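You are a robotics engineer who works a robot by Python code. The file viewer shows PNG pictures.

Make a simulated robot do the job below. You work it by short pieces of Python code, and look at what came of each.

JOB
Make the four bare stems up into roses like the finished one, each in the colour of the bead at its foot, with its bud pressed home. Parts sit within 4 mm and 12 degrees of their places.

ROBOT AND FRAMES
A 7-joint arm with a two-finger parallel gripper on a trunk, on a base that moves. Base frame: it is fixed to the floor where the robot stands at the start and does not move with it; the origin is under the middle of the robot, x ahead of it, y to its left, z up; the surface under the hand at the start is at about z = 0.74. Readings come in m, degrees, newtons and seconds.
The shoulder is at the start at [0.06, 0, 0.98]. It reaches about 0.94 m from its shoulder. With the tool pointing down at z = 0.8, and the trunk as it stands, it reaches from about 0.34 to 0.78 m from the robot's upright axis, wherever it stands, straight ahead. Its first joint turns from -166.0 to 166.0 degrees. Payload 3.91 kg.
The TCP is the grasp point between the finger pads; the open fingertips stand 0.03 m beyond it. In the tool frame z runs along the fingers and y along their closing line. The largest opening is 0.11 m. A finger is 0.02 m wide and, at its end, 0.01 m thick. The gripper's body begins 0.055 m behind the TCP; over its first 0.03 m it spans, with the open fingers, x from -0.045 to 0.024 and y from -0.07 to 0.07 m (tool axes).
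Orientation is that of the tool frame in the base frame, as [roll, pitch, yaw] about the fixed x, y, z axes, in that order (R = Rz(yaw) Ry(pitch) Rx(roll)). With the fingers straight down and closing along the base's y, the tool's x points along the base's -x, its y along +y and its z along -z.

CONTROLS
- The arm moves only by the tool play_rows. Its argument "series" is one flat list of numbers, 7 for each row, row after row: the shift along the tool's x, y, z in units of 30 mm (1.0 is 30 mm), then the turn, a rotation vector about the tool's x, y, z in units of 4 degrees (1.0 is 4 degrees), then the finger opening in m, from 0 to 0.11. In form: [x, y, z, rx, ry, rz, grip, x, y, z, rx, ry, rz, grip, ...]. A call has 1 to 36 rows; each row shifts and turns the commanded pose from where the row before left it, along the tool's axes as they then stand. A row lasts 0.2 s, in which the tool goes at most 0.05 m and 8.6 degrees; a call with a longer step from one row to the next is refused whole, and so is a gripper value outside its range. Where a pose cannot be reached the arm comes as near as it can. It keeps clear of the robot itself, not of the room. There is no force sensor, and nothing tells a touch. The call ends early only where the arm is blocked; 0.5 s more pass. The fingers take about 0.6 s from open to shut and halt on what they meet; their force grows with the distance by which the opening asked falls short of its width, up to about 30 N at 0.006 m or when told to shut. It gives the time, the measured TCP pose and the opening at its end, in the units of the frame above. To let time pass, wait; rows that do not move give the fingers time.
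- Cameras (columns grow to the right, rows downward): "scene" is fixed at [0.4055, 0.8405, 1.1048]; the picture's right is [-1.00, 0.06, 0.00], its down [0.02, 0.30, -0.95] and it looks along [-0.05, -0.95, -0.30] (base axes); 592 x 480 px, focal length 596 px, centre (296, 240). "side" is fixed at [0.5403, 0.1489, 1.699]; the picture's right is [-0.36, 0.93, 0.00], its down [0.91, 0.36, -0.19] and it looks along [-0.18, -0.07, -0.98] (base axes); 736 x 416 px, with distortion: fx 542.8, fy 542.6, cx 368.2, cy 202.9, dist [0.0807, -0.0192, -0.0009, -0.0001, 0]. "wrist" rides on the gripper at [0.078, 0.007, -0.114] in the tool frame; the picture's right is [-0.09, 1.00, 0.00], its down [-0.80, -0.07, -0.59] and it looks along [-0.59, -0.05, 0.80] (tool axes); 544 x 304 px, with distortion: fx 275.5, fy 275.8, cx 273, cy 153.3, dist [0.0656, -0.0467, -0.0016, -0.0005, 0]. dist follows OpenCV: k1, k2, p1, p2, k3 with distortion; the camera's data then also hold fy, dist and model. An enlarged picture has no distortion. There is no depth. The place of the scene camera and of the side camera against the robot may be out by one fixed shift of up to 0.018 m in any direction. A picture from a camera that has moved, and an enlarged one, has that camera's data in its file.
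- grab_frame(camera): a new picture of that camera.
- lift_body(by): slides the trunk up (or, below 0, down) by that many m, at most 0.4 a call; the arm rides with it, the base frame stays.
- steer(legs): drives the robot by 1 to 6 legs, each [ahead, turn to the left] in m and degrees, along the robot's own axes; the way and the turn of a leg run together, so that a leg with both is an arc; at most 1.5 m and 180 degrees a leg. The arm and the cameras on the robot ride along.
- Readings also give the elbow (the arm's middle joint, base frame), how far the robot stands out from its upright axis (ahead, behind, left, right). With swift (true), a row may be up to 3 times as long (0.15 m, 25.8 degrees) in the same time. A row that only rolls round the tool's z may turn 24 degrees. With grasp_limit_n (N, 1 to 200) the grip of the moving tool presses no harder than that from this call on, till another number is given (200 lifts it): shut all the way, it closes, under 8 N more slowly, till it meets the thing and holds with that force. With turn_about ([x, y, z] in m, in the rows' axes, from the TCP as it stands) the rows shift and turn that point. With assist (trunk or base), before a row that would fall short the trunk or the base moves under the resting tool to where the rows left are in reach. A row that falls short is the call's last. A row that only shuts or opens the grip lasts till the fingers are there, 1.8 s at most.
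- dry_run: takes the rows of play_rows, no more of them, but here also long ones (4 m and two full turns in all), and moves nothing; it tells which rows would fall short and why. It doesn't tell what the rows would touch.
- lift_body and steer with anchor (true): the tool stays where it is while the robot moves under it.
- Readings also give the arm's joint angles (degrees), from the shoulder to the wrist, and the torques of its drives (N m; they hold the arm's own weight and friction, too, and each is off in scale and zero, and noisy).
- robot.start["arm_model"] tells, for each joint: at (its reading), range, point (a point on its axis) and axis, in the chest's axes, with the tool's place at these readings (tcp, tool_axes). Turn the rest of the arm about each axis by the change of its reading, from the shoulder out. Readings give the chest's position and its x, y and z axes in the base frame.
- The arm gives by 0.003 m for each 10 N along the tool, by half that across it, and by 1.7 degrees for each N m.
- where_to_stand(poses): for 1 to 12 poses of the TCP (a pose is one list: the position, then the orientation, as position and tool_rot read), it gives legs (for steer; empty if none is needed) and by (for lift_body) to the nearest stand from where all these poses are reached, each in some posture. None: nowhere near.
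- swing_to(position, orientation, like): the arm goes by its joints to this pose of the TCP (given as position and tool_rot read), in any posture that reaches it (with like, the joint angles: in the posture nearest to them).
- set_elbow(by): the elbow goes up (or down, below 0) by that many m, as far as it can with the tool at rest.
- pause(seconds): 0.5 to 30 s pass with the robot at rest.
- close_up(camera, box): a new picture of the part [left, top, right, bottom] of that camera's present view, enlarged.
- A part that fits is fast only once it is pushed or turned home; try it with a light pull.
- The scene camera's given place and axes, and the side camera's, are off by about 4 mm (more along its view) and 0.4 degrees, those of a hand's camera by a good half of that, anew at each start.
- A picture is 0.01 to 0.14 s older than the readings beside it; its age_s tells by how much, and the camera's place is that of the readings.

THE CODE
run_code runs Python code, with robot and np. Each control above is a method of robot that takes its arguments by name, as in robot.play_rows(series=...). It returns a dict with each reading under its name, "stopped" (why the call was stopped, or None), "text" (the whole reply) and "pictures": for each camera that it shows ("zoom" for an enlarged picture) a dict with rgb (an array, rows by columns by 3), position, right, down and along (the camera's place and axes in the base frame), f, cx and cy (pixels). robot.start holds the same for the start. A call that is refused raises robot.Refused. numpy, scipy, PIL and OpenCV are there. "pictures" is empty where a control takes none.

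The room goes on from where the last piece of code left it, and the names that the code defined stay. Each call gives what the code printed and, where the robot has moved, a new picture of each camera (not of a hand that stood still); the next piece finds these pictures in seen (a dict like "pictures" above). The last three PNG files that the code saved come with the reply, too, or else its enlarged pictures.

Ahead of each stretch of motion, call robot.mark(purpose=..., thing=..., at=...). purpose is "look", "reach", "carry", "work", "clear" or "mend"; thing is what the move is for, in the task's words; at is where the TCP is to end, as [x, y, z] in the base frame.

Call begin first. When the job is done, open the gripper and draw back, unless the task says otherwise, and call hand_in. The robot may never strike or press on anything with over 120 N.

Request:
begin()

```text
The code runs in /workdir/runs/start0.
time_s: 0.0
position: [0.3992, 0.1052, 1.0112]
tool_rot: [-179.9, 0.0, 179.9]
finger_gap: 0.1101
joint angles: [-14.1, -0.7, 3.1, 121.1, 0.0, 59.7, 17.1]
joint torques: [0.18, -7.21, -0.87, -7.28, -0.1, -0.04, 0.18]
elbow: [0.091, 0.0094, 1.3614]
trunk travel left (down, up): [-0.425, 0.185]
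robot x, y, heading: [-0.0007, -0.0008, 0.0]
stands out: [0.451, 0.25, 0.258, 0.258]
chest position: [0.0005, -0.0002, 0.9803]
chest axes: [[1.0, 0.0, 0.0], [0.0, 1.0, -0.0001], [0.0, 0.0001, 1.0]]
at 0 s; pictures: scene, wrist, side
```

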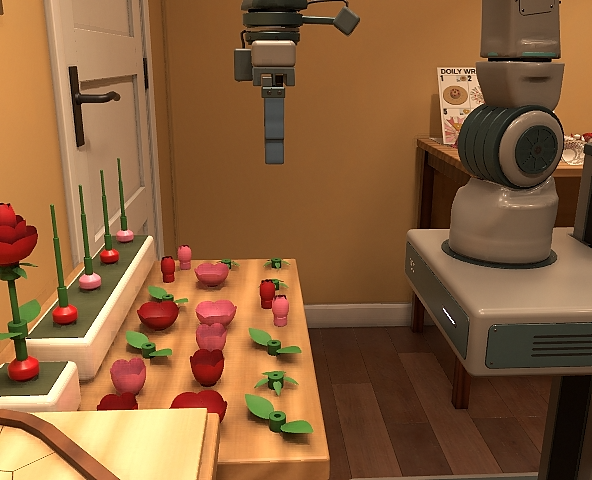

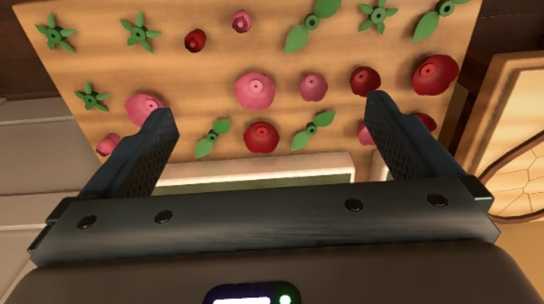

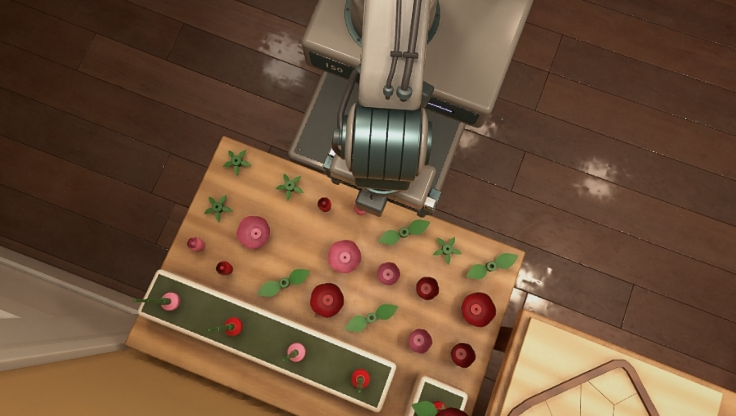

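```python
print(robot.start.keys())
for k,v in robot.start.items():
    if k not in('pictures',): print(k, v)
for c,p in robot.start['pictures'].items():
    print(c,{k:v for k,v in p.items() if k!='rgb'})
from PIL import Image
def cu(cam,box,name):
    r=robot.close_up(camera=cam,box=box)
    p=r['pictures']['zoom']
    Image.fromarray(p['rgb']).save(name+'.png')
    print(name,p['rgb'].shape,{k:v for k,v in p.items() if k!='rgb'})
    return p
z1=cu('scene',[0,180,130,400],'z1')
z2=cu('scene',[20,140,180,340],'z2')
z3=cu('scene',[90,230,330,440],'z3')
```

```text
dict_keys(['stopped', 'text', 'time_s', 'position', 'tool_rot', 'finger_gap', 'joint angles', 'joint torques', 'elbow', 'trunk travel left (down, up)', 'robot x, y, heading', 'stands out', 'chest position', 'chest axes', 'pictures', 'arm_model'])
stopped None
text time_s: 0.0
position: [0.3992, 0.1052, 1.0112]
tool_rot: [-179.9, 0.0, 179.9]
finger_gap: 0.1101
joint angles: [-14.1, -0.7, 3.1, 121.1, 0.0, 59.7, 17.1]
joint torques: [0.18, -7.21, -0.87, -7.28, -0.1, -0.04, 0.18]
elbow: [0.091, 0.0094, 1.3614]
trunk travel left (down, up): [-0.425, 0.185]
robot x, y, heading: [-0.0007, -0.0008, 0.0]
stands out: [0.451, 0.25, 0.258, 0.258]
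chest position: [0.0005, -0.0002, 0.9803]
chest axes: [[1.0, 0.0, 0.0], [0.0, 1.0, -0.0001], [0.0, 0.0001, 1.0]]
time_s 0.0
position [0.3992, 0.1052, 1.0112]
tool_rot [-179.9, 0.0, 179.9]
finger_gap 0.1101
joint angles [-14.1, -0.7, 3.1, 121.1, 0.0, 59.7, 17.1]
joint torques [0.18, -7.21, -0.87, -7.28, -0.1, -0.04, 0.18]
elbow [0.091, 0.0094, 1.3614]
trunk travel left (down, up) [-0.425, 0.185]
robot x, y, heading [-0.0007, -0.0008, 0.0]
stands out [0.451, 0.25, 0.258, 0.258]
chest position [0.0005, -0.0002, 0.9803]
chest axes [[1.0, 0.0, 0.0], [0.0, 1.0, -0.0001], [0.0, 0.0001, 1.0]]
arm_model {'at': [-14.05, -0.74, 3.12, 121.07, 0.04, 59.66, 17.15], 'range': [[-164.0, 164.0], [-84.0, 118.0], [-147.0, 147.0], [2.0, 147.0], [-164.0, 164.0], [-115.0, 115.0], [-172.0, 172.0]], 'point': [[0.06, -0.0001, -0.1599], [0.06, -0.0001, 0.0001], [0.0586, -0.0005, 0.1141], [0.0914, 0.0098, 0.3805], [0.202, 0.044, 0.3566], [0.3982, 0.1046, 0.2364], [0.3982, 0.1046, 0.1664]], 'axis': [[0.0, 0.0001, -1.0], [-0.2428, 0.9701, 0.0001], [-0.0125, -0.0032, 0.9999], [-0.2953, 0.9554, -0.0006], [0.8247, 0.2546, -0.505], [-0.2949, 0.9555, 0.0], [0.0001, 0.0001, -1.0]], 'slides': [False, False, False, False, False, False, False], 'tcp': [0.3983, 0.1046, 0.0314], 'tool_axes': [[-1.0, -0.0001, -0.0001], [-0.0001, 1.0, 0.0001], [0.0001, 0.0001, -1.0]]}
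scene {'position': array([0.4055, 0.8405, 1.1048]), 'right': array([-0.9984,  0.0563,  0.    ]), 'down': array([ 0.0167,  0.2963, -0.955 ]), 'along': array([-0.0538, -0.9534, -0.2967]), 'f': 595.5, 'cx': 296.0, 'cy': 240.0, 'age_s': 0.052}
wrist {'position': array([0.3209, 0.1109, 1.1241]), 'right': array([ 8.720e-02,  9.962e-01, -9.000e-04]), 'down': array([ 0.8011, -0.0696,  0.5945]), 'along': array([ 0.5922, -0.0526, -0.8041]), 'f': 275.5, 'cx': 273.0, 'cy': 153.3, 'fy': 275.8, 'dist': array([ 0.0656, -0.0467, -0.0016, -0.0005,  0.    ]), 'model': 'radial', 'age_s': 0.03}
side {'position': array([0.5403, 0.1489, 1.699 ]), 'right': array([-0.3646,  0.9312,  0.    ]), 'down': array([ 0.9139,  0.3578, -0.1915]), 'along': array([-0.1783, -0.0698, -0.9815]), 'f': 542.8, 'cx': 368.2, 'cy': 202.9, 'fy': 542.6, 'dist': array([ 0.0807, -0.0192, -0.0009, -0.0001,  0.    ]), 'model': 'radial', 'age_s': 0.06}
z1 (480, 592, 3) {'position': array([0.4055, 0.8405, 1.1048]), 'right': array([-0.9984,  0.0563,  0.    ]), 'down': array([ 0.0167,  0.2963, -0.955 ]), 'along': array([-0.0538, -0.9534, -0.2967]), 'f': 1299.2, 'cx': 645.8, 'cy': 130.9, 'age_s': 0.052}
z2 (480, 592, 3) {'position': array([0.4055, 0.8405, 1.1048]), 'right': array([-0.9984,  0.0563,  0.    ]), 'down': array([ 0.0167,  0.2963, -0.955 ]), 'along': array([-0.0538, -0.9534, -0.2967]), 'f': 1429.1, 'cx': 710.4, 'cy': 240.0, 'age_s': 0.052}
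z3 (480, 592, 3) {'position': array([0.4055, 0.8405, 1.1048]), 'right': array([-0.9984,  0.0563,  0.    ]), 'down': array([ 0.0167,  0.2963, -0.955 ]), 'along': array([-0.0538, -0.9534, -0.2967]), 'f': 1361.1, 'cx': 492.6, 'cy': 22.9, 'age_s': 0.052}
at 0 s; pictures: z1.png, z2.png, z3.png
```

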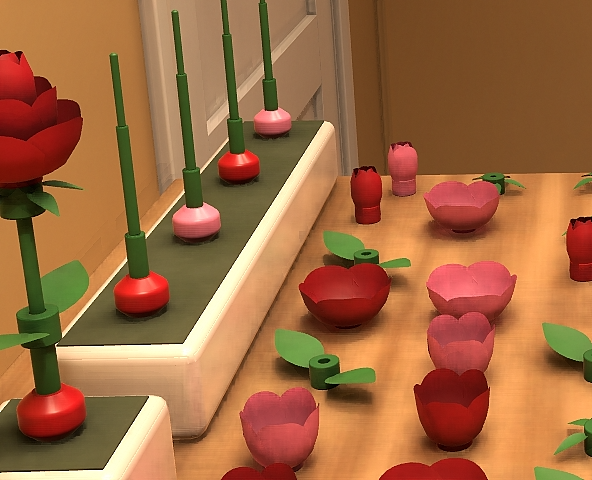

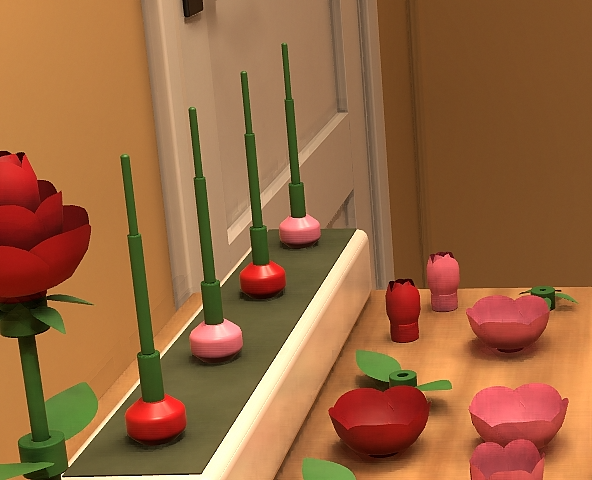

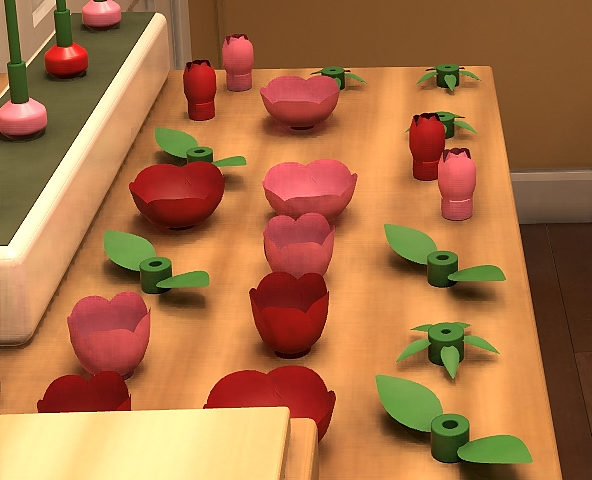

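```python
z4=cu('scene',[0,195,80,295],'z4')
z5=cu('scene',[0,290,80,390],'z5')
z6=cu('side',[380,320,510,416],'z6')
```

```text
z4 (480, 592, 3) {'position': array([0.4055, 0.8405, 1.1048]), 'right': array([-0.9984,  0.0563,  0.    ]), 'down': array([ 0.0167,  0.2963, -0.955 ]), 'along': array([-0.0538, -0.9534, -0.2967]), 'f': 2858.2, 'cx': 1420.8, 'cy': 216.0, 'age_s': 0.052}
z5 (480, 592, 3) {'position': array([0.4055, 0.8405, 1.1048]), 'right': array([-0.9984,  0.0563,  0.    ]), 'down': array([ 0.0167,  0.2963, -0.955 ]), 'along': array([-0.0538, -0.9534, -0.2967]), 'f': 2858.2, 'cx': 1420.8, 'cy': -240.0, 'age_s': 0.052}
z6 (416, 736, 3) {'position': array([0.5403, 0.1489, 1.699 ]), 'right': array([-0.3646,  0.9312,  0.    ]), 'down': array([ 0.9139,  0.3578, -0.1915]), 'along': array([-0.1783, -0.0698, -0.9815]), 'f': 2385.7, 'cx': 33.3, 'cy': -510.9, 'age_s': 0.06}
at 0 s; pictures: z4.png, z5.png, z6.png
```

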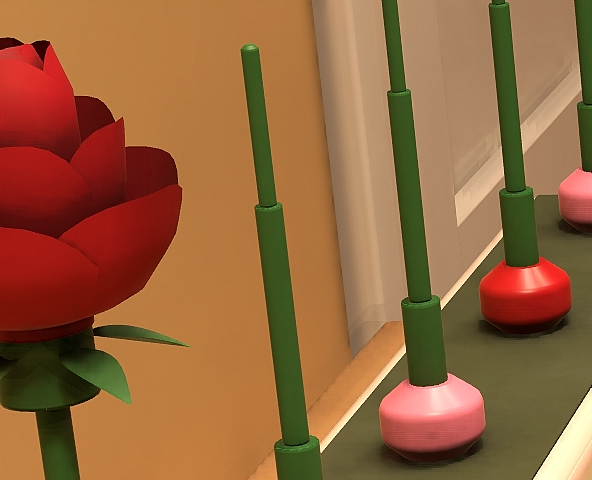

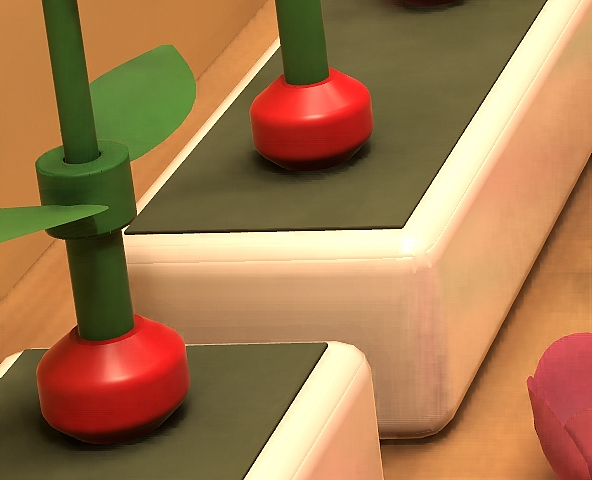

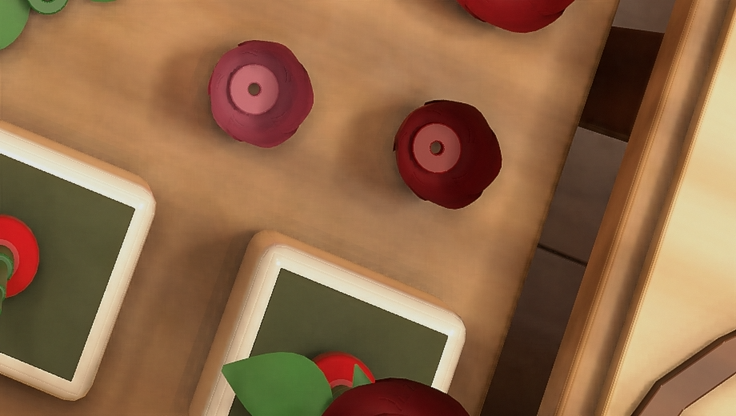

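```python
z7=cu('side',[130,130,350,340],'z7')
z8=cu('side',[300,190,530,400],'z8')
z9=cu('wrist',[150,0,420,170],'z9')
```

```text
z7 (416, 736, 3) {'position': array([0.5403, 0.1489, 1.699 ]), 'right': array([-0.3646,  0.9312,  0.    ]), 'down': array([ 0.9139,  0.3578, -0.1915]), 'along': array([-0.1783, -0.0698, -0.9815]), 'f': 1078.3, 'cx': 619.1, 'cy': 144.5, 'age_s': 0.06}
z8 (416, 736, 3) {'position': array([0.5403, 0.1489, 1.699 ]), 'right': array([-0.3646,  0.9312,  0.    ]), 'down': array([ 0.9139,  0.3578, -0.1915]), 'along': array([-0.1783, -0.0698, -0.9815]), 'f': 1084.6, 'cx': 275.3, 'cy': 25.7, 'age_s': 0.06}
z9 (307, 544, 3) {'position': array([0.3209, 0.1109, 1.1241]), 'right': array([ 8.720e-02,  9.962e-01, -9.000e-04]), 'down': array([ 0.8011, -0.0696,  0.5945]), 'along': array([ 0.5922, -0.0526, -0.8041]), 'f': 506.5, 'cx': 250.3, 'cy': 276.5, 'age_s': 0.03}
at 0 s; pictures: z7.png, z8.png, z9.png
```

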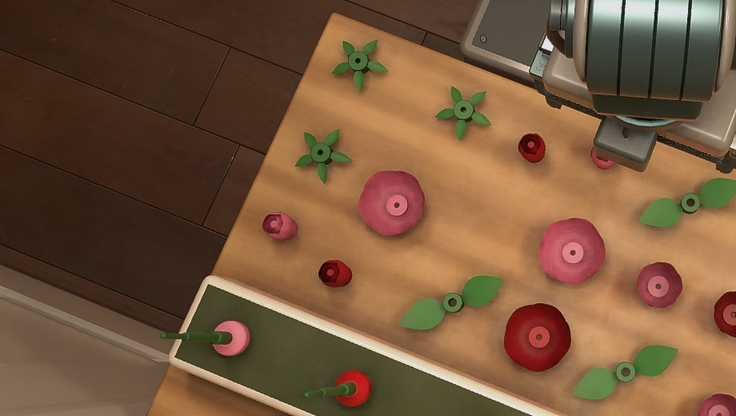

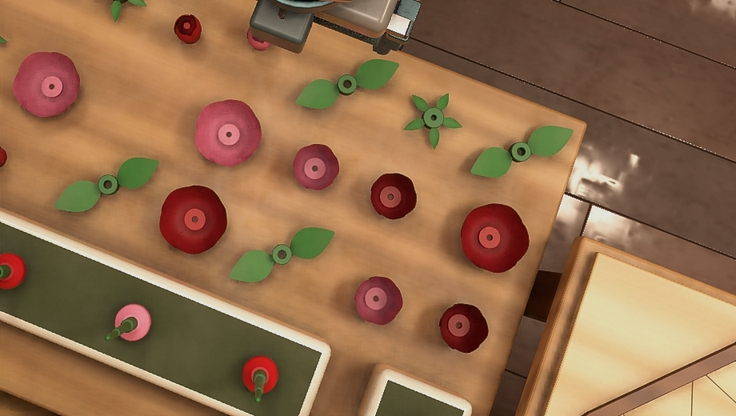

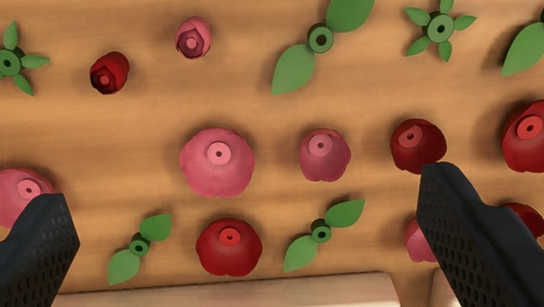

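```python
import cv2, pickle
from scipy.spatial.transform import Rotation as Rot
from scipy.optimize import least_squares
from PIL import Image, ImageDraw
SZ={'scene':(592,480),'side':(736,416),'wrist':(544,304)}
def camR(p): return np.array([p['right'],p['down'],p['along']],float)
def proj(p,X):
    X=np.atleast_2d(X); c=(X-p['position'])@camR(p).T
    x=c[:,0]/c[:,2]; y=c[:,1]/c[:,2]
    if 'dist' in p:
        k1,k2,p1,p2,k3=p['dist']; r2=x*x+y*y; d=1+k1*r2+k2*r2**2+k3*r2**3
        x,y=x*d+2*p1*x*y+p2*(r2+2*x*x), y*d+p1*(r2+2*y*y)+2*p2*x*y
    return np.squeeze(np.stack([p['f']*x+p['cx'],p.get('fy',p['f'])*y+p['cy']],1))
def nrm(p,u,v):
    if 'dist' in p:
        K=np.array([[p['f'],0,p['cx']],[0,p['fy'],p['cy']],[0,0,1]])
        return cv2.undistortPoints(np.array([[[u,v]]],float),K,np.array(p['dist']))[0,0]
    return np.array([(u-p['cx'])/p['f'],(v-p['cy'])/p['f']])
def ray(p,u,v):
    x,y=nrm(p,u,v); d=camR(p).T@np.array([x,y,1]); return d/np.linalg.norm(d)
def onz(p,u,v,z):
    d=ray(p,u,v); return p['position']+d*(z-p['position'][2])/d[2]
def tri(obs):
    A=np.zeros((3,3));b=np.zeros(3)
    for p,u,v in obs:
        d=ray(p,u,v);M=np.eye(3)-np.outer(d,d);A+=M;b+=M@p['position']
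    X=np.linalg.solve(A,b)
    return X,[float(np.linalg.norm(np.cross(X-p['position'],ray(p,u,v)))) for p,u,v in obs]
def zoom(cam,u,v,mag=6):
    W,H=SZ[cam];w=W/mag;h=H/mag
    l=min(max(u-w/2,0),W-w);t=min(max(v-h/2,0),H-h)
    return robot.close_up(camera=cam,box=[float(l),float(t),float(l+w),float(t+h)])['pictures']['zoom']
def crop(p,u,v,s,out=None):
    # square crop of half size s about (u,v); returns a picture dict
    out=out or 2*s;k=out/(2*s)
    M=np.array([[k,0,-(u-s)*k+0.5*k-0.5],[0,k,-(v-s)*k+0.5*k-0.5]])
    q=dict(p);q['rgb']=cv2.warpAffine(np.ascontiguousarray(p['rgb']),M,(out,out),flags=cv2.INTER_CUBIC)
    q['f']=p['f']*k;q['cx']=(p['cx']-(u-s))*k;q['cy']=(p['cy']-(v-s))*k
    return q
def zat(cam,base,X,s,out,mag=6):
    u,v=proj(base,X);p=zoom(cam,u,v,mag);u,v=proj(p,X);return crop(p,u,v,s,out)
def sheet(ims,n,name,labels=None):
    h,w=ims[0].shape[:2];m=(len(ims)+n-1)//n
    S=np.zeros((m*h,n*w,3),np.uint8)
    for i,im in enumerate(ims):
        im=np.ascontiguousarray(im).copy()
        if labels: cv2.putText(im,str(labels[i]),(3,14),0,0.5,(255,255,255),1)
        S[i//n*h:i//n*h+im.shape[0],i%n*w:i%n*w+im.shape[1]]=im
    Image.fromarray(S).save(name)
P0=robot.start['pictures']
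side_px={'C1':(237,161),'C2':(290,186),'C3':(218,207),'C4':(447,249),
'L1':(284,283),'L2':(371,318),'L3':(404,232),'L4':(491,266),
'OP1':(255,233),'OP2':(345,257),'OR1':(328,300),'OR2':(476,309),
'IP1':(388,274),'IP2':(419,340),'IR1':(426,288),'IR2':(461,354),
'BP1':(195,243),'BP2':(361,209),'BR1':(224,268),'BR2':(324,204)}
Zs={}
for k,(u,v) in side_px.items():
    X=onz(P0['side'],u,v,0.755)
    Zs[k]=zat('side',P0['side'],X,120,240)
    print(k,X.round(4))
sheet([Zs[k]['rgb'] for k in Zs],4,'a.png',list(Zs))
```

```text
C1 [ 0.3833 -0.1647  0.755 ]
C2 [ 0.391 -0.059  0.755]
C3 [ 0.472  -0.1615  0.755 ]
C4 [0.395  0.2392 0.755 ]
L1 [ 0.552  -0.0017  0.755 ]
L2 [0.5524 0.1588 0.755 ]
L3 [0.3943 0.1592 0.755 ]
L4 [0.3949 0.3194 0.755 ]
OP1 [ 0.4908 -0.0828  0.755 ]
OP2 [0.4727 0.0792 0.755 ]
OR1 [0.5512 0.0795 0.755 ]
OR2 [0.4731 0.3191 0.755 ]
IP1 [0.4728 0.1592 0.755 ]
IP2 [0.5564 0.2469 0.755 ]
IR1 [0.4712 0.2283 0.755 ]
IR2 [0.5517 0.3196 0.755 ]
BP1 [ 0.5442 -0.1718  0.755 ]
BP2 [0.3837 0.0739 0.755 ]
BR1 [ 0.5656 -0.1076  0.755 ]
BR2 [0.3992 0.0096 0.755 ]
at 0 s; pictures: a.png
```

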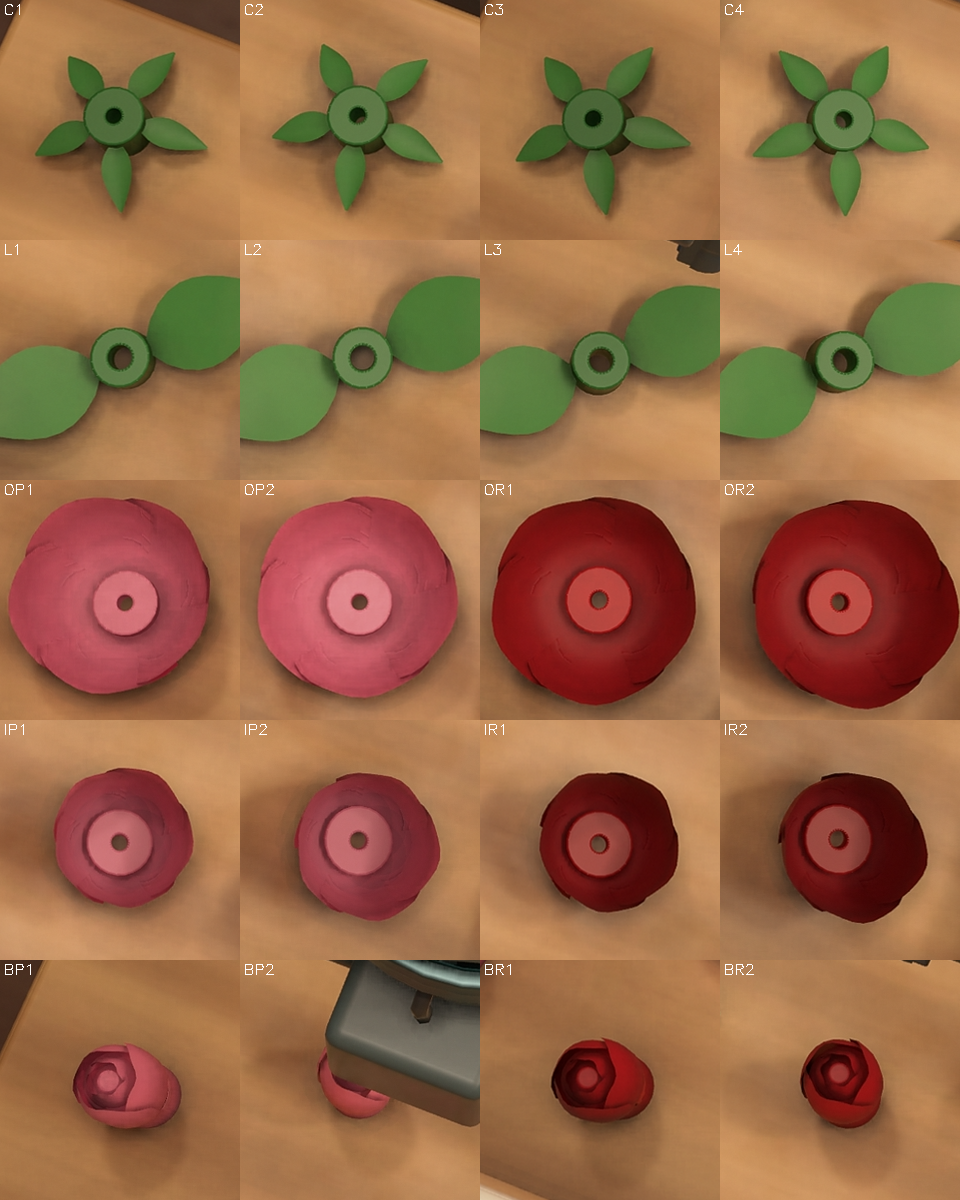

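```python
X0={k:onz(P0['side'],u,v,0.755) for k,(u,v) in side_px.items()}
Zw={};Zc={}
for k in X0:
    Zw[k]=zat('wrist',P0['wrist'],X0[k],120,240)
    Zc[k]=zat('scene',P0['scene'],X0[k],160,240)
sheet([Zw[k]['rgb'] for k in Zw],4,'a.png',list(Zw))
sheet([Zc[k]['rgb'] for k in Zc],4,'b.png',list(Zc))
```

```text
at 0 s; pictures: a.png, b.png
```

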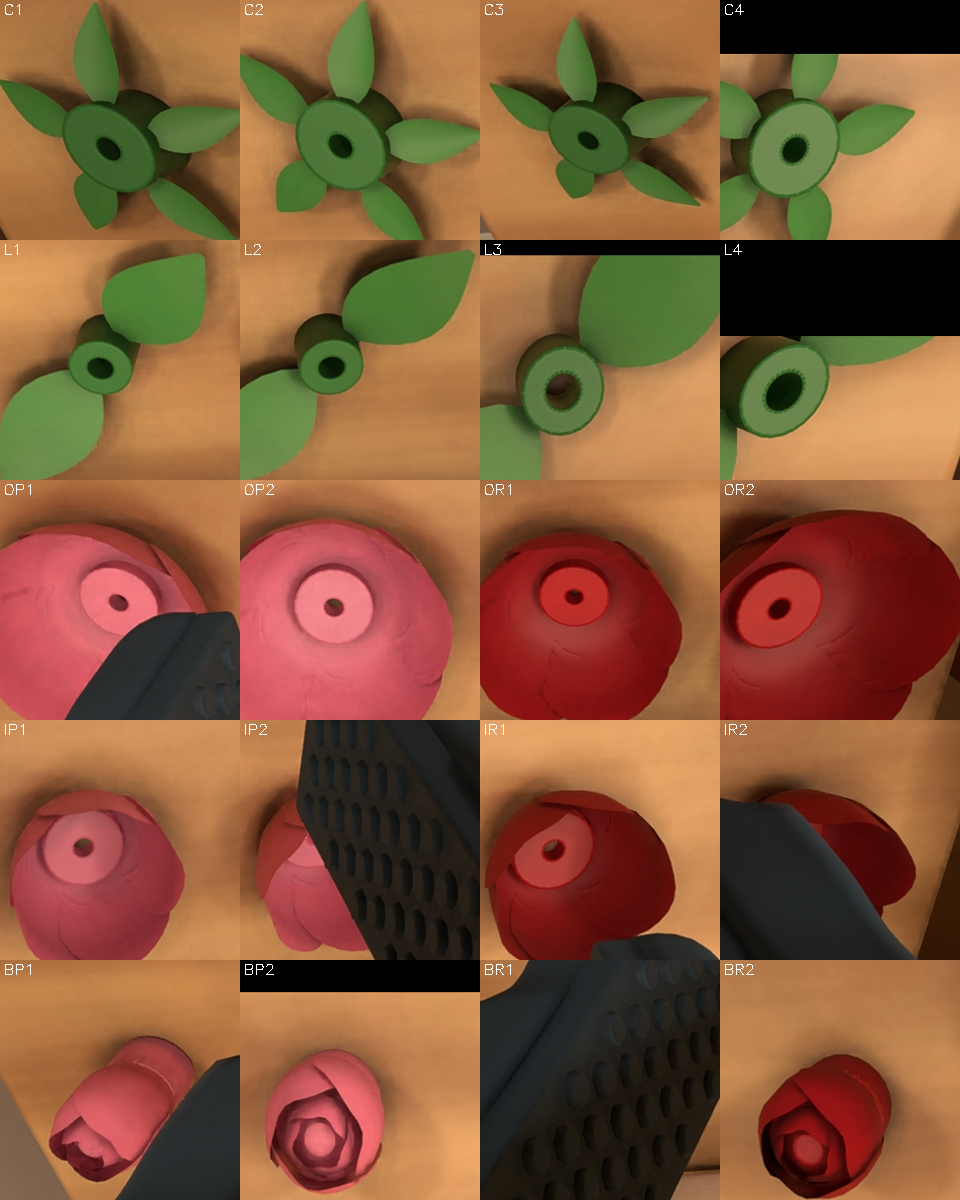

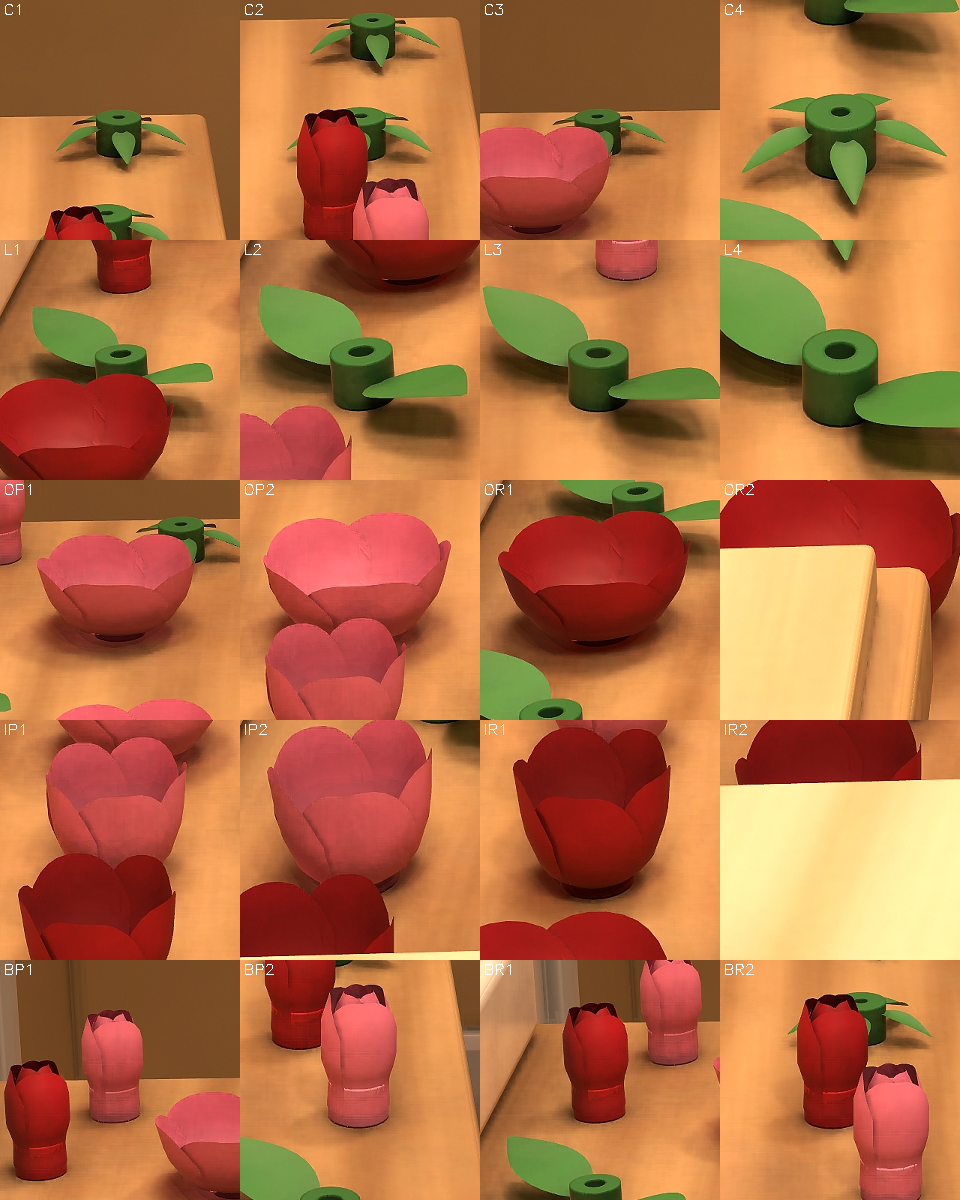

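```python
from scipy import ndimage as ndi
def edgefit(im,u,v,r0,r1,sign=0,n=48):
    # fit ellipse to strongest radial edge between r0 and r1 (continuous coords)
    f=ndi.gaussian_filter(im.astype(float),(0.7,0.7,0))
    for it in range(2):
        pts=[]
        for a in np.linspace(0,2*np.pi,n,endpoint=False):
            r=np.arange(r0,r1,0.25)
            pr=np.stack([ndi.map_coordinates(f[...,c],[v+r*np.sin(a)-0.5,u+r*np.cos(a)-0.5],order=1) for c in range(3)],1)
            g=np.gradient(pr,axis=0)
            s=np.linalg.norm(g,axis=1) if sign==0 else sign*g.sum(1)
            i=np.argmax(s);pts.append((u+r[i]*np.cos(a),v+r[i]*np.sin(a)))
        pts=np.array(pts,np.float32)
        e=cv2.fitEllipse(pts)
        for j in range(3):
            (cx,cy),(A,B),th=e;t=np.radians(th);d=pts-[cx,cy]
            q=np.hypot((d[:,0]*np.cos(t)+d[:,1]*np.sin(t))/(A/2),(-d[:,0]*np.sin(t)+d[:,1]*np.cos(t))/(B/2))
            er=abs(q-1);keep=er<=np.quantile(er,0.8);e=cv2.fitEllipse(pts[keep])
        u,v=e[0]
    return e
sp={'C1':(113.5,115.5),'C2':(117.5,115),'C3':(113,118),'C4':(124,119.5),'L1':(120.5,117),'L2':(122.5,117),'L3':(121,120),'L4':(125,121),
'OP1':(125,122),'OP2':(119,122),'OR1':(119,119),'OR2':(120,122),'IP1':(119.5,122),'IP2':(118,120),'IR1':(119,124),'IR2':(118,118.5)}
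wp={'C1':(108.5,148.5),'C2':(101,145.5),'C3':(108,140),'C4':(74.5,149),'L1':(100,127.5),'L2':(90,127),'L3':(83,150),'L4':(64.5,151),
'OP1':(119,122.5),'OP2':(94,126.5),'OR1':(94,116),'OR2':(58.5,128),'IP1':(83,127),'IR1':(73.5,129)}
cp={'C1':(119,114.5),'C3':(119,113.5),'C4':(120.5,110.5),'L1':(121,113.5),'L2':(120.5,110.5),'L3':(118,112.5),'L4':(120.5,110.5)}
OBS={}
for k in sp:
    e=edgefit(Zs[k]['rgb'],*sp[k],5,18,1);OBS[k]={'side':(Zs[k],*e[0])};s=f"{k} side {np.round(e[0],1)} {np.round(e[1],1)}"
    if k in wp:
        e=edgefit(Zw[k]['rgb'],*wp[k],5,26,1);OBS[k]['wrist']=(Zw[k],*e[0]);s+=f" wrist {np.round(e[0],1)} {np.round(e[1],1)}"
    if k in cp: OBS[k]['scene']=(Zc[k],*cp[k])
    print(s)
for k in OBS:
    o=OBS[k]
    if 'wrist' in o: print(k,'sw',*[np.round(a,4) for a in tri([o['side'],o['wrist']])])
    if 'scene' in o: print(k,'   sc',*[np.round(a,4) for a in tri([o['side'],o['scene']])])
ims=[];Zt={}
for i,(a,b) in enumerate([((52,206),(364,397)),((80.5,185),(286,361)),((102,170),(209,331)),((119,159),(137,300))]):
    Zt[i,'scene']=zoom('scene',*a);Zt[i,'side']=zoom('side',*b)
    X,_=tri([(P0['scene'],*a),(P0['side'],*b)]);print(i,X,_)
    for c in('scene','side'):
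        Zt[i,c]=crop(Zt[i,c],*proj(Zt[i,c],X),60,300);ims.append(Zt[i,c]['rgb'])
sheet(ims,4,'a.png')
```

```text
C1 side [113.8 116. ] [16.  16.4] wrist [108.5 149.2] [17.8 28.1]
C2 side [118.1 115.7] [16.9 17.9] wrist [100.4 146.2] [20.  26.9]
C3 side [113.  118.6] [16.1 17. ] wrist [108.2 140.8] [15. 23.]
C4 side [123.3 120.2] [18.  18.7] wrist [ 74.5 150.2] [21.8 27.6]
L1 side [120.5 117.8] [25.7 26.8] wrist [100.4 128.6] [21.  26.4]
L2 side [123.1 118.2] [26.8 28.9] wrist [ 91.4 127.9] [22.1 26.4]
L3 side [121.3 120.7] [26.  26.9] wrist [ 83.7 150.9] [35.  42.8]
L4 side [124.8 121.3] [25.9 26.7] wrist [ 64.4 151.9] [30.4 43.8]
OP1 side [125.  122.9] [15.8 16.8] wrist [118.6 122.9] [15.3 20.7]
OP2 side [119.5 122. ] [16.3 16.8] wrist [ 93.9 127.5] [18. 20.]
OR1 side [119.1 120.1] [19.2 20.3] wrist [ 94.1 117.1] [15.2 17.9]
OR2 side [119.7 122.3] [19.1 19.6] wrist [ 59.5 129.1] [17.3 24.2]
IP1 side [119.8 122.4] [17.1 17.6] wrist [ 83.4 127.8] [18.2 20.7]
IP2 side [119.  120.7] [18.  18.1]
IR1 side [119.4 124.1] [19.4 20.1] wrist [ 73.5 130.1] [20.4 24.6]
IR2 side [118.4 119.4] [20.1 21.2]
C1 sw [ 0.3858 -0.1621  0.767 ] [0.0011 0.0011]
C1    sc [ 0.3834 -0.1663  0.7568] [0.0002 0.0002]
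C2 sw [ 0.3925 -0.0566  0.7716] [0.0004 0.0004]
C3 sw [ 0.4732 -0.1605  0.7637] [0.0002 0.0002]
C3    sc [ 0.4725 -0.1628  0.7573] [0.0001 0.0001]
C4 sw [0.3974 0.2358 0.7542] [0.0051 0.0051]
C4    sc [0.395  0.2398 0.758 ] [0.0002 0.0002]
L1 sw [ 0.5508 -0.0031  0.7611] [0.0023 0.0023]
L1    sc [ 0.5514 -0.0014  0.7575] [0. 0.]
L2 sw [0.5522 0.1552 0.7571] [0.0042 0.0042]
L2    sc [0.5517 0.1594 0.7583] [0.0002 0.0002]
L3 sw [0.3968 0.1553 0.7626] [0.0044 0.0044]
L3    sc [0.3948 0.1596 0.7576] [0. 0.]
L4 sw [0.3977 0.318  0.7488] [0.0054 0.0054]
L4    sc [0.395  0.3203 0.758 ] [0.0002 0.0002]
OP1 sw [ 0.4908 -0.0813  0.7574] [0.0009 0.0009]
OP2 sw [0.4732 0.0762 0.7571] [0.0032 0.0032]
OR1 sw [0.5512 0.0758 0.7527] [0.0033 0.0033]
OR2 sw [0.476  0.3169 0.7438] [0.0053 0.0053]
IP1 sw [0.4741 0.1552 0.7527] [0.0043 0.0043]
IR1 sw [0.4738 0.2246 0.7482] [0.0049 0.0049]
0 [0.64356083 0.18367682 0.94494334] [0.003600543055146258, 0.0036005430551463583]
1 [0.641677   0.07133565 0.94466312] [0.001069197045426788, 0.0010691970454268938]
2 [ 0.64279938 -0.04021754  0.94345825] [0.0014548463372598675, 0.001454846337259861]
3 [ 0.6412141  -0.14744472  0.94171411] [0.000379249487334352, 0.0003792494873342242]
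at 0 s; pictures: a.png
```

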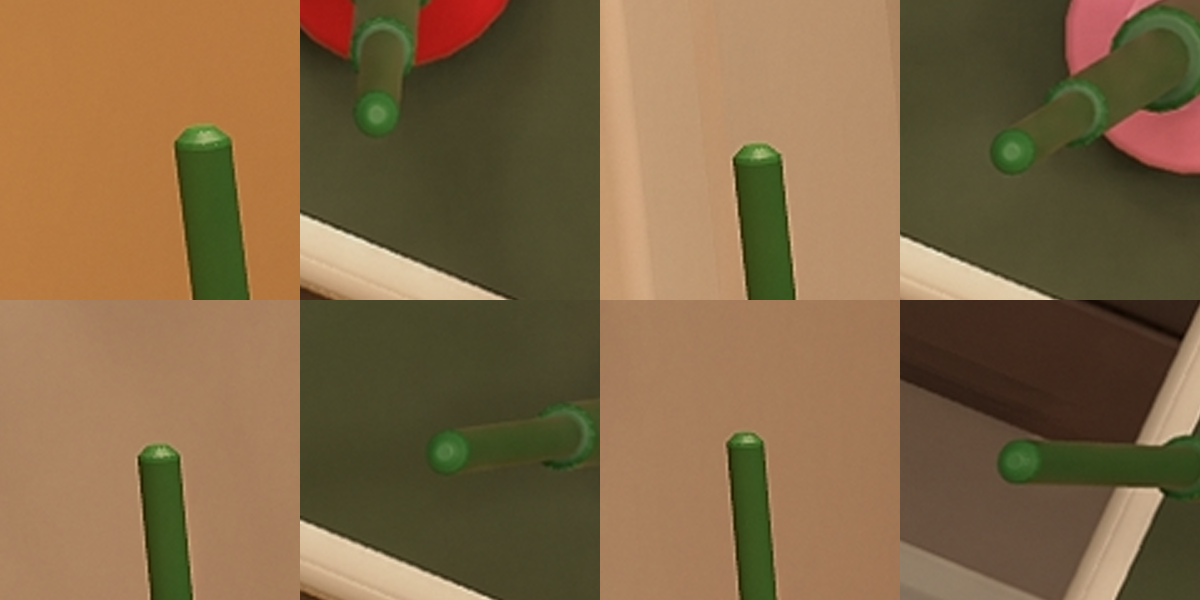

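```python
tp={0:((203,128),(76,113)),1:((157,147),(112,151)),2:((159,148),(148,152)),3:((145,136),(120,161))}
T0={}
for i in tp:
    OBS['T%d'%i]={'scene':(Zt[i,'scene'],*tp[i][0]),'side':(Zt[i,'side'],*tp[i][1])}
    T0[i],e=tri(list(OBS['T%d'%i].values()));print(i,T0[i].round(4),e)
ims=[];Zh={}
for dz in(0.04,0.102):
  for i in range(4):
    for c in('scene','side'):
        Zh[i,dz,c]=zat(c,P0[c],T0[i]-[0,0,dz],60,300);ims.append(Zh[i,dz,c]['rgb'])
sheet(ims,4,'a.png')
g1=cu('scene',[220,0,370,175],'b')
g2=cu('scene',[235,95,315,175],'c')
```

```text
0 [0.6426 0.1764 0.9449] [0.0004586772443355632, 0.0004586772443354893]
1 [0.6426 0.0681 0.9443] [0.0004909121010823079, 0.0004909121010821739]
2 [ 0.6425 -0.0404  0.9437] [0.0005305306007070336, 0.0005305306007069815]
3 [ 0.6425 -0.1491  0.9431] [0.0004702986979719066, 0.00047029869797197965]
b (480, 592, 3) {'position': array([0.4055, 0.8405, 1.1048]), 'right': array([-0.9984,  0.0563,  0.    ]), 'down': array([ 0.0167,  0.2963, -0.955 ]), 'along': array([-0.0538, -0.9534, -0.2967]), 'f': 1633.3, 'cx': 298.7, 'cy': 658.3, 'age_s': 0.052}
c (480, 592, 3) {'position': array([0.4055, 0.8405, 1.1048]), 'right': array([-0.9984,  0.0563,  0.    ]), 'down': array([ 0.0167,  0.2963, -0.955 ]), 'along': array([-0.0538, -0.9534, -0.2967]), 'f': 3572.8, 'cx': 422.0, 'cy': 870.0, 'age_s': 0.052}
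at 0 s; pictures: a.png, b.png, c.png
```

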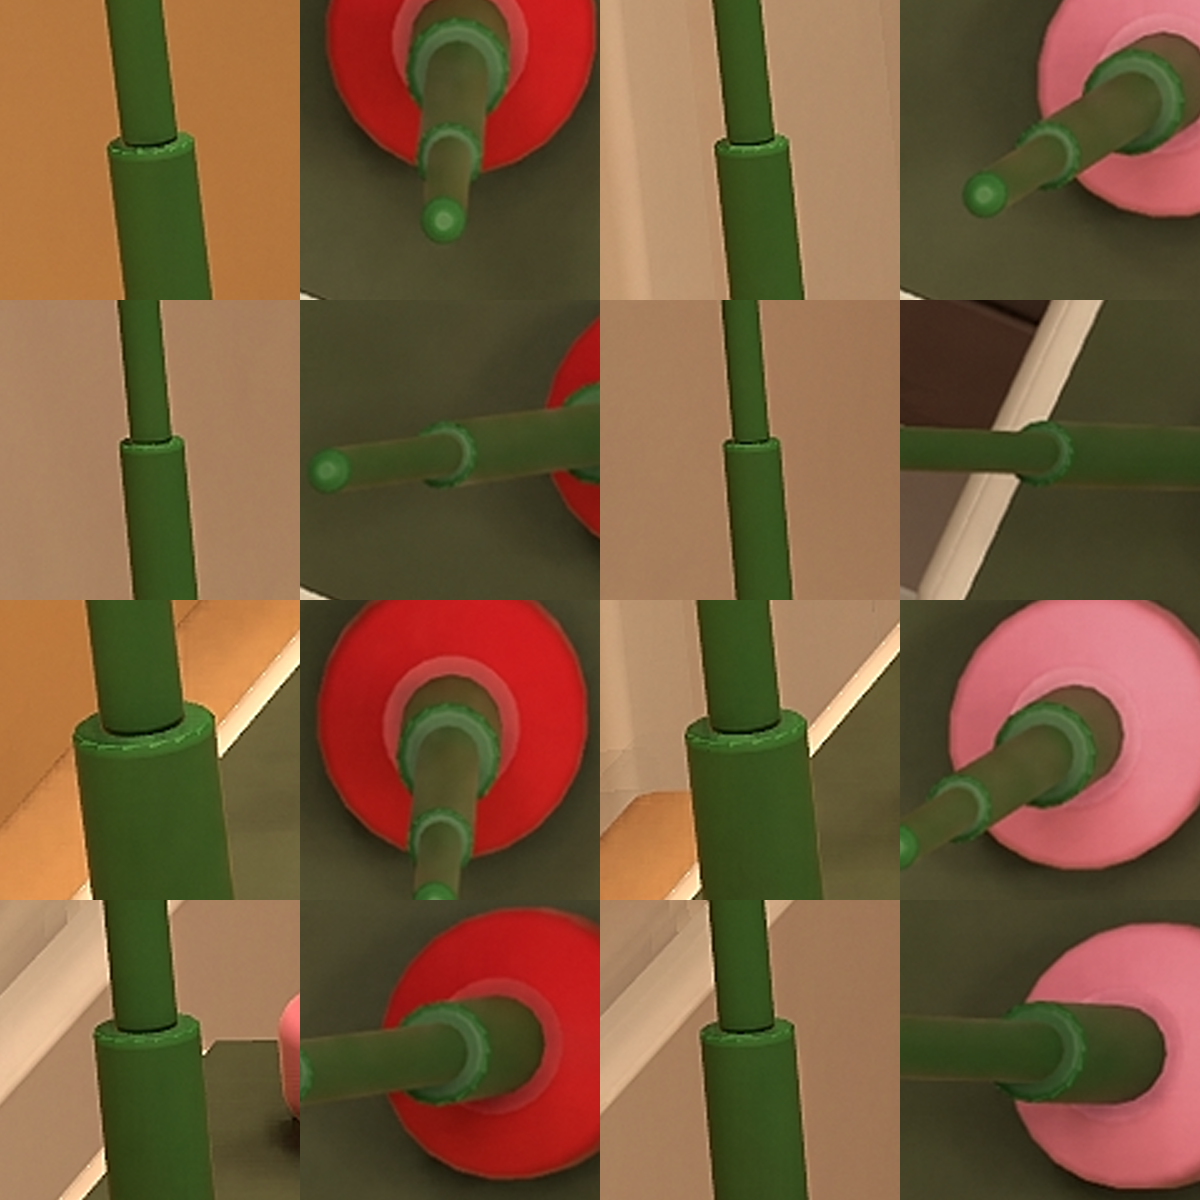

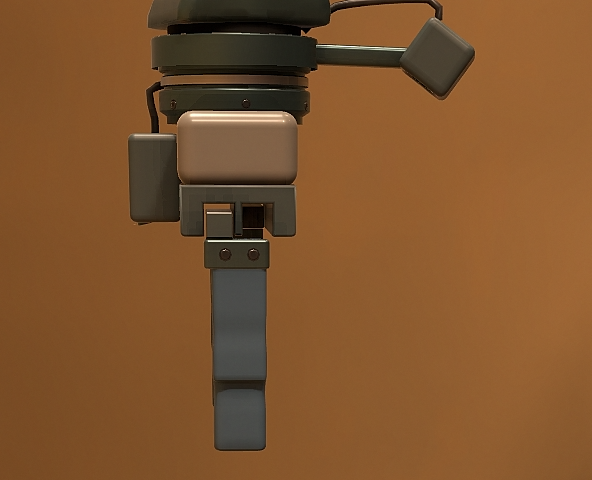

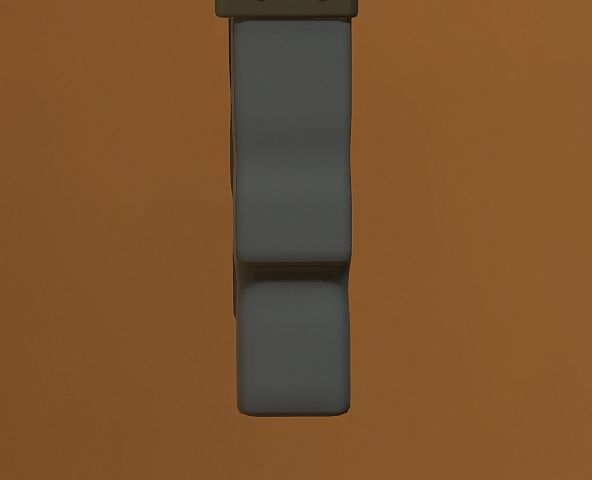

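```python
us={0:((151,145),(149,154)),1:((152,145),(149,156)),2:((152,143),(145,154)),3:((151,143),(142,153))}
ls={0:((144,126),(148,151)),1:((146,129),(145,153)),2:((147,129),(141,153)),3:((148,131),(137,152))}
for i in range(4):
    OBS['U%d'%i]={'scene':(Zh[i,0.04,'scene'],*us[i][0]),'side':(Zh[i,0.04,'side'],*us[i][1])}
    OBS['W%d'%i]={'scene':(Zh[i,0.102,'scene'],*ls[i][0]),'side':(Zh[i,0.102,'side'],*ls[i][1])}
def adj(p,d):
    q=dict(p);R=Rot.from_rotvec(d[3:]).as_matrix()
    q['position']=np.array(p['position'])+d[:3]
    for k in('right','down','along'): q[k]=R@np.array(p[k])
    return q
parts=list(sp)
def typ(k): return k[0]
def unpack(x):
    c={'side':x[0:6].copy(),'scene':x[6:12].copy(),'wrist':x[12:18]};sh=x[18:21]
    c['side'][:3]+=sh;c['scene'][:3]+=sh
    h=dict(zip('CLOITUW',x[21:28]));X={}
    for j,k in enumerate(parts): X[k]=np.r_[x[28+2*j:30+2*j],h[k[0]]]
    o=28+2*len(parts)
    for i in range(4):
        for t in 'TUW': X[t+str(i)]=np.r_[x[o+2*i:o+2*i+2],h[t]]
    return c,X
def res(x,verbose=False):
    c,X=unpack(x);r=[]
    for k,o in OBS.items():
        for cam,(p,u,v) in o.items():
            q=adj(p,c[cam]);e=(proj(q,X[k])-[u,v])/q['f']*np.linalg.norm(X[k]-q['position'])
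            r+=list(e/0.0002)
            if verbose: print(k,cam,(e*1000).round(2),end='; ')
    q=adj(g2,c['scene']);r+=list((proj(q,[0.3992,0.170,0.9812])-[294,415])/q['f']*0.68/0.001)
    r+=list(x[0:3]/0.004)+list(x[3:6]/0.006)+list(x[6:9]/0.004)+list(x[9:12]/0.006)+list(x[12:15]/0.002)+list(x[15:18]/0.004)+list(x[18:21]/0.01)
    return np.array(r)
x0=np.r_[np.zeros(21),[.757,.757,.75,.75,.944,.904,.844],np.concatenate([X0[k][:2] for k in parts]),np.concatenate([T0[i][:2] for i in range(4)])]
s=least_squares(res,x0,x_scale=0.001,loss='soft_l1');res(s.x,True)
CAL,XB=unpack(s.x);print();print({k:v.round(4) for k,v in CAL.items()},s.cost)
for k,v in XB.items(): print(k,v.round(4))
cov=np.linalg.inv(s.jac.T@s.jac);print(np.sqrt(np.diag(cov)).round(4))
```

```text
C1 side [-0.06 -0.  ]; C1 wrist [0.02 0.05]; C1 scene [0.12 0.12]; C2 side [-0.06 -0.06]; C2 wrist [0.07 0.  ]; C3 side [ 0.08 -0.04]; C3 wrist [-0.12 -0.05]; C3 scene [-0.35  0.24]; C4 side [ 0.1  -0.08]; C4 wrist [0.04 0.09]; C4 scene [-0.01 -0.33]; L1 side [-0.05 -0.06]; L1 wrist [ 0.11 -0.07]; L1 scene [-0.08 -0.12]; L2 side [-0.06  0.03]; L2 wrist [0.05 0.01]; L2 scene [0.06 0.02]; L3 side [0.09 0.09]; L3 wrist [-0.11  0.08]; L3 scene [0.18 0.01]; L4 side [-0.05  0.01]; L4 wrist [ 0.02 -0.09]; L4 scene [-0.09  0.02]; OP1 side [0.01 0.05]; OP1 wrist [-0.02 -0.03]; OP2 side [0.02 0.06]; OP2 wrist [-0.04 -0.04]; OR1 side [ 0.03 -0.05]; OR1 wrist [-0.    0.07]; OR2 side [-0.03  0.01]; OR2 wrist [ 0.02 -0.01]; IP1 side [-0.    0.02]; IP1 wrist [-0.01 -0.02]; IP2 side [0. 0.]; IR1 side [ 0.04 -0.02]; IR1 wrist [-0.02  0.03]; IR2 side [0. 0.]; T0 scene [-0.08  0.19]; T0 side [ 0.02 -0.17]; T1 scene [-0.08  0.09]; T1 side [ 0.11 -0.03]; T2 scene [-0.07 -0.05]; T2 side [-0.03 -0.03]; T3 scene [ 0.   -0.16]; T3 side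 [-0.18  0.06]; U0 scene [ 0.04 -0.03]; U0 side [-0.02 -0.04]; W0 scene [0.07 0.13]; W0 side [-0.07  0.29]; U1 scene [-0.02 -0.09]; U1 side [-0.07 -0.14]; W1 scene [ 0.03 -0.04]; W1 side [-0.01  0.09]; U2 scene [0.01 0.02]; U2 side [0.06 0.04]; W2 scene [0.05 0.02]; W2 side [-0.03 -0.02]; U3 scene [0.11 0.  ]; U3 side [0.15 0.1 ]; W3 scene [ 0.   -0.09]; W3 side [ 0.03 -0.03]; 
{'side': array([ 0.0036, -0.009 , -0.0088,  0.003 , -0.0019,  0.0009]), 'scene': array([ 0.0071, -0.0094, -0.0104, -0.0048,  0.0039,  0.0005]), 'wrist': array([ 0.0003,  0.0002,  0.0009,  0.0027, -0.0008,  0.0008])} 11.925538909288417
C1 [ 0.3899 -0.1704  0.7534]
C2 [ 0.3968 -0.0646  0.7534]
C3 [ 0.4785 -0.167   0.7534]
C4 [0.4009 0.2332 0.7534]
L1 [ 0.5568 -0.0069  0.7528]
L2 [0.5569 0.1531 0.7528]
L3 [0.4009 0.1533 0.7528]
L4 [0.401  0.3134 0.7528]
OP1 [ 0.4967 -0.0871  0.746 ]
OP2 [0.4787 0.0731 0.746 ]
OR1 [0.5567 0.0731 0.746 ]
OR2 [0.4789 0.3131 0.746 ]
IP1 [0.4788 0.1532 0.7458]
IP2 [0.5619 0.2406 0.7458]
IR1 [0.4776 0.2224 0.7458]
IR2 [0.5569 0.3132 0.7458]
T0 [0.6478 0.1698 0.9372]
U0 [0.6478 0.1698 0.8982]
W0 [0.6478 0.1698 0.8381]
T1 [0.6478 0.0619 0.9372]
U1 [0.6478 0.0619 0.8982]
W1 [0.6478 0.0619 0.8381]
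T2 [ 0.6478 -0.0462  0.9372]
U2 [ 0.6478 -0.0462  0.8982]
W2 [ 0.6478 -0.0462  0.8381]
T3 [ 0.6478 -0.1543  0.9372]
U3 [ 0.6478 -0.1543  0.8982]
W3 [ 0.6478 -0.1543  0.8381]
[0.0033 0.0034 0.0034 0.0014 0.0013 0.0028 0.0034 0.0035 0.0034 0.0006
 0.0009 0.0028 0.0011 0.002  0.0012 0.0014 0.0019 0.0028 0.0034 0.004
 0.0038 0.0017 0.0017 0.0018 0.0018 0.0011 0.0012 0.0014 0.0013 0.0028
 0.0011 0.0024 0.0014 0.0028 0.001  0.0021 0.0014 0.0023 0.0014 0.0022
 0.0009 0.0021 0.001  0.0023 0.0013 0.0025 0.0011 0.0021 0.0014 0.0022
 0.0012 0.0023 0.0011 0.0021 0.0014 0.0022 0.0011 0.0022 0.0014 0.0024
 0.0018 0.0022 0.0018 0.0023 0.0019 0.0025 0.002  0.0028]
at 0 s; pictures: none, as the robot has not moved
```

```python
def fix(p,cam): return adj(p,CAL[cam]) if cam!='wrist' else p
B={c:fix(P0[c],c) for c in('side','scene')}
def zc(cam,X,mag=6):
    u,v=proj(B[cam],X);return fix(zoom(cam,u,v,mag),cam)
def rect(p,O,ex,ey,xr,yr,s=8000,grid=0.005,lab=None):
    xs=np.arange(xr[0],xr[1],1/s)+0.5/s;ys=np.arange(yr[1],yr[0],-1/s)-0.5/s
    G=np.array(O)+xs[None,:,None]*np.array(ex)+ys[:,None,None]*np.array(ey)
    uv=proj(p,G.reshape(-1,3)).reshape(len(ys),len(xs),2).astype(np.float32)-0.5
    im=cv2.remap(np.ascontiguousarray(p['rgb']),uv[...,0],uv[...,1],cv2.INTER_CUBIC)
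    if grid:
        ov=im.copy()
        for x in np.arange(np.ceil(xr[0]/grid),xr[1]/grid)*grid:
            c=int(round((x-xr[0])*s-0.5));cv2.line(ov,(c,0),(c,im.shape[0]),(0,255,255) if abs(x)<1e-6 else (255,255,255),1)
        for y in np.arange(np.ceil(yr[0]/grid),yr[1]/grid)*grid:
            c=int(round((yr[1]-y)*s-0.5));cv2.line(ov,(0,c),(im.shape[1],c),(0,255,255) if abs(y)<1e-6 else (255,255,255),1)
        im=cv2.addWeighted(im,0.7,ov,0.3,0)
        if lab is not None:
            for y in np.arange(np.ceil(yr[0]/grid/2),yr[1]/grid/2)*grid*2:
                cv2.putText(im,'%d'%round((y+lab)*1000),(0,int((yr[1]-y)*s)+4),0,0.4,(255,255,0),1)
    return im
def vview(p,O,xr,yr,s=8000,grid=0.005,lab=0):
    d=np.array(O)-p['position'];d[2]=0;d/=np.linalg.norm(d);ex=np.cross(d,[0,0,1])
    return rect(p,O,ex,[0,0,1],xr,yr,s,grid,lab)
# buds
bs={'BP1':(108,118),'BR1':(111,117),'BR2':(117,112)};bw={'BP2':(79,180),'BR2':(90,187)}
Xb,e=tri([(adj(Zs['BR2'],CAL['side']),*bs['BR2']),(adj(Zw['BR2'],CAL['wrist']),*bw['BR2'])]);print(Xb,e)
for k in bs: XB[k]=onz(adj(Zs[k],CAL['side']),*bs[k],Xb[2])
XB['BP2']=onz(adj(Zw['BP2'],CAL['wrist']),*bw['BP2'],Xb[2])
for k in('BP1','BP2','BR1','BR2'):print(k,XB[k].round(4))
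ims=[]
for k in('L4','C4','OR1','IR1','BP2','BR1'):
    O=np.r_[XB[k][:2],0.74];ims.append(vview(zc('scene',O+[0,0,.02]),O,(-.035,.035),(-.01,.055),s=6000))
sheet(ims,3,'a.png')
O=np.array([0.6478,0.317,0.90]);print(proj(B['scene'],O))
pz=fix(zoom('scene',40,290,2.4),'scene')
pz2=fix(zoom('side',440,400,5),'side');Image.fromarray(pz2['rgb']).save('c.png')
Image.fromarray(vview(pz,[0.6478,0.295,0.8],(-.04,.05),(-.03,.18),s=5000,lab=0.8)).save('b.png')
```

```text
[0.40748438 0.00656173 0.7754348 ] [0.0005496607601018477, 0.000549660760101859]
BP1 [ 0.5504 -0.1712  0.7754]
BP2 [0.3908 0.0676 0.7754]
BR1 [ 0.5705 -0.1084  0.7754]
BR2 [0.4073 0.006  0.7754]
[  1.74483399 283.33696722]
at 0 s; pictures: a.png, c.png, b.png
```

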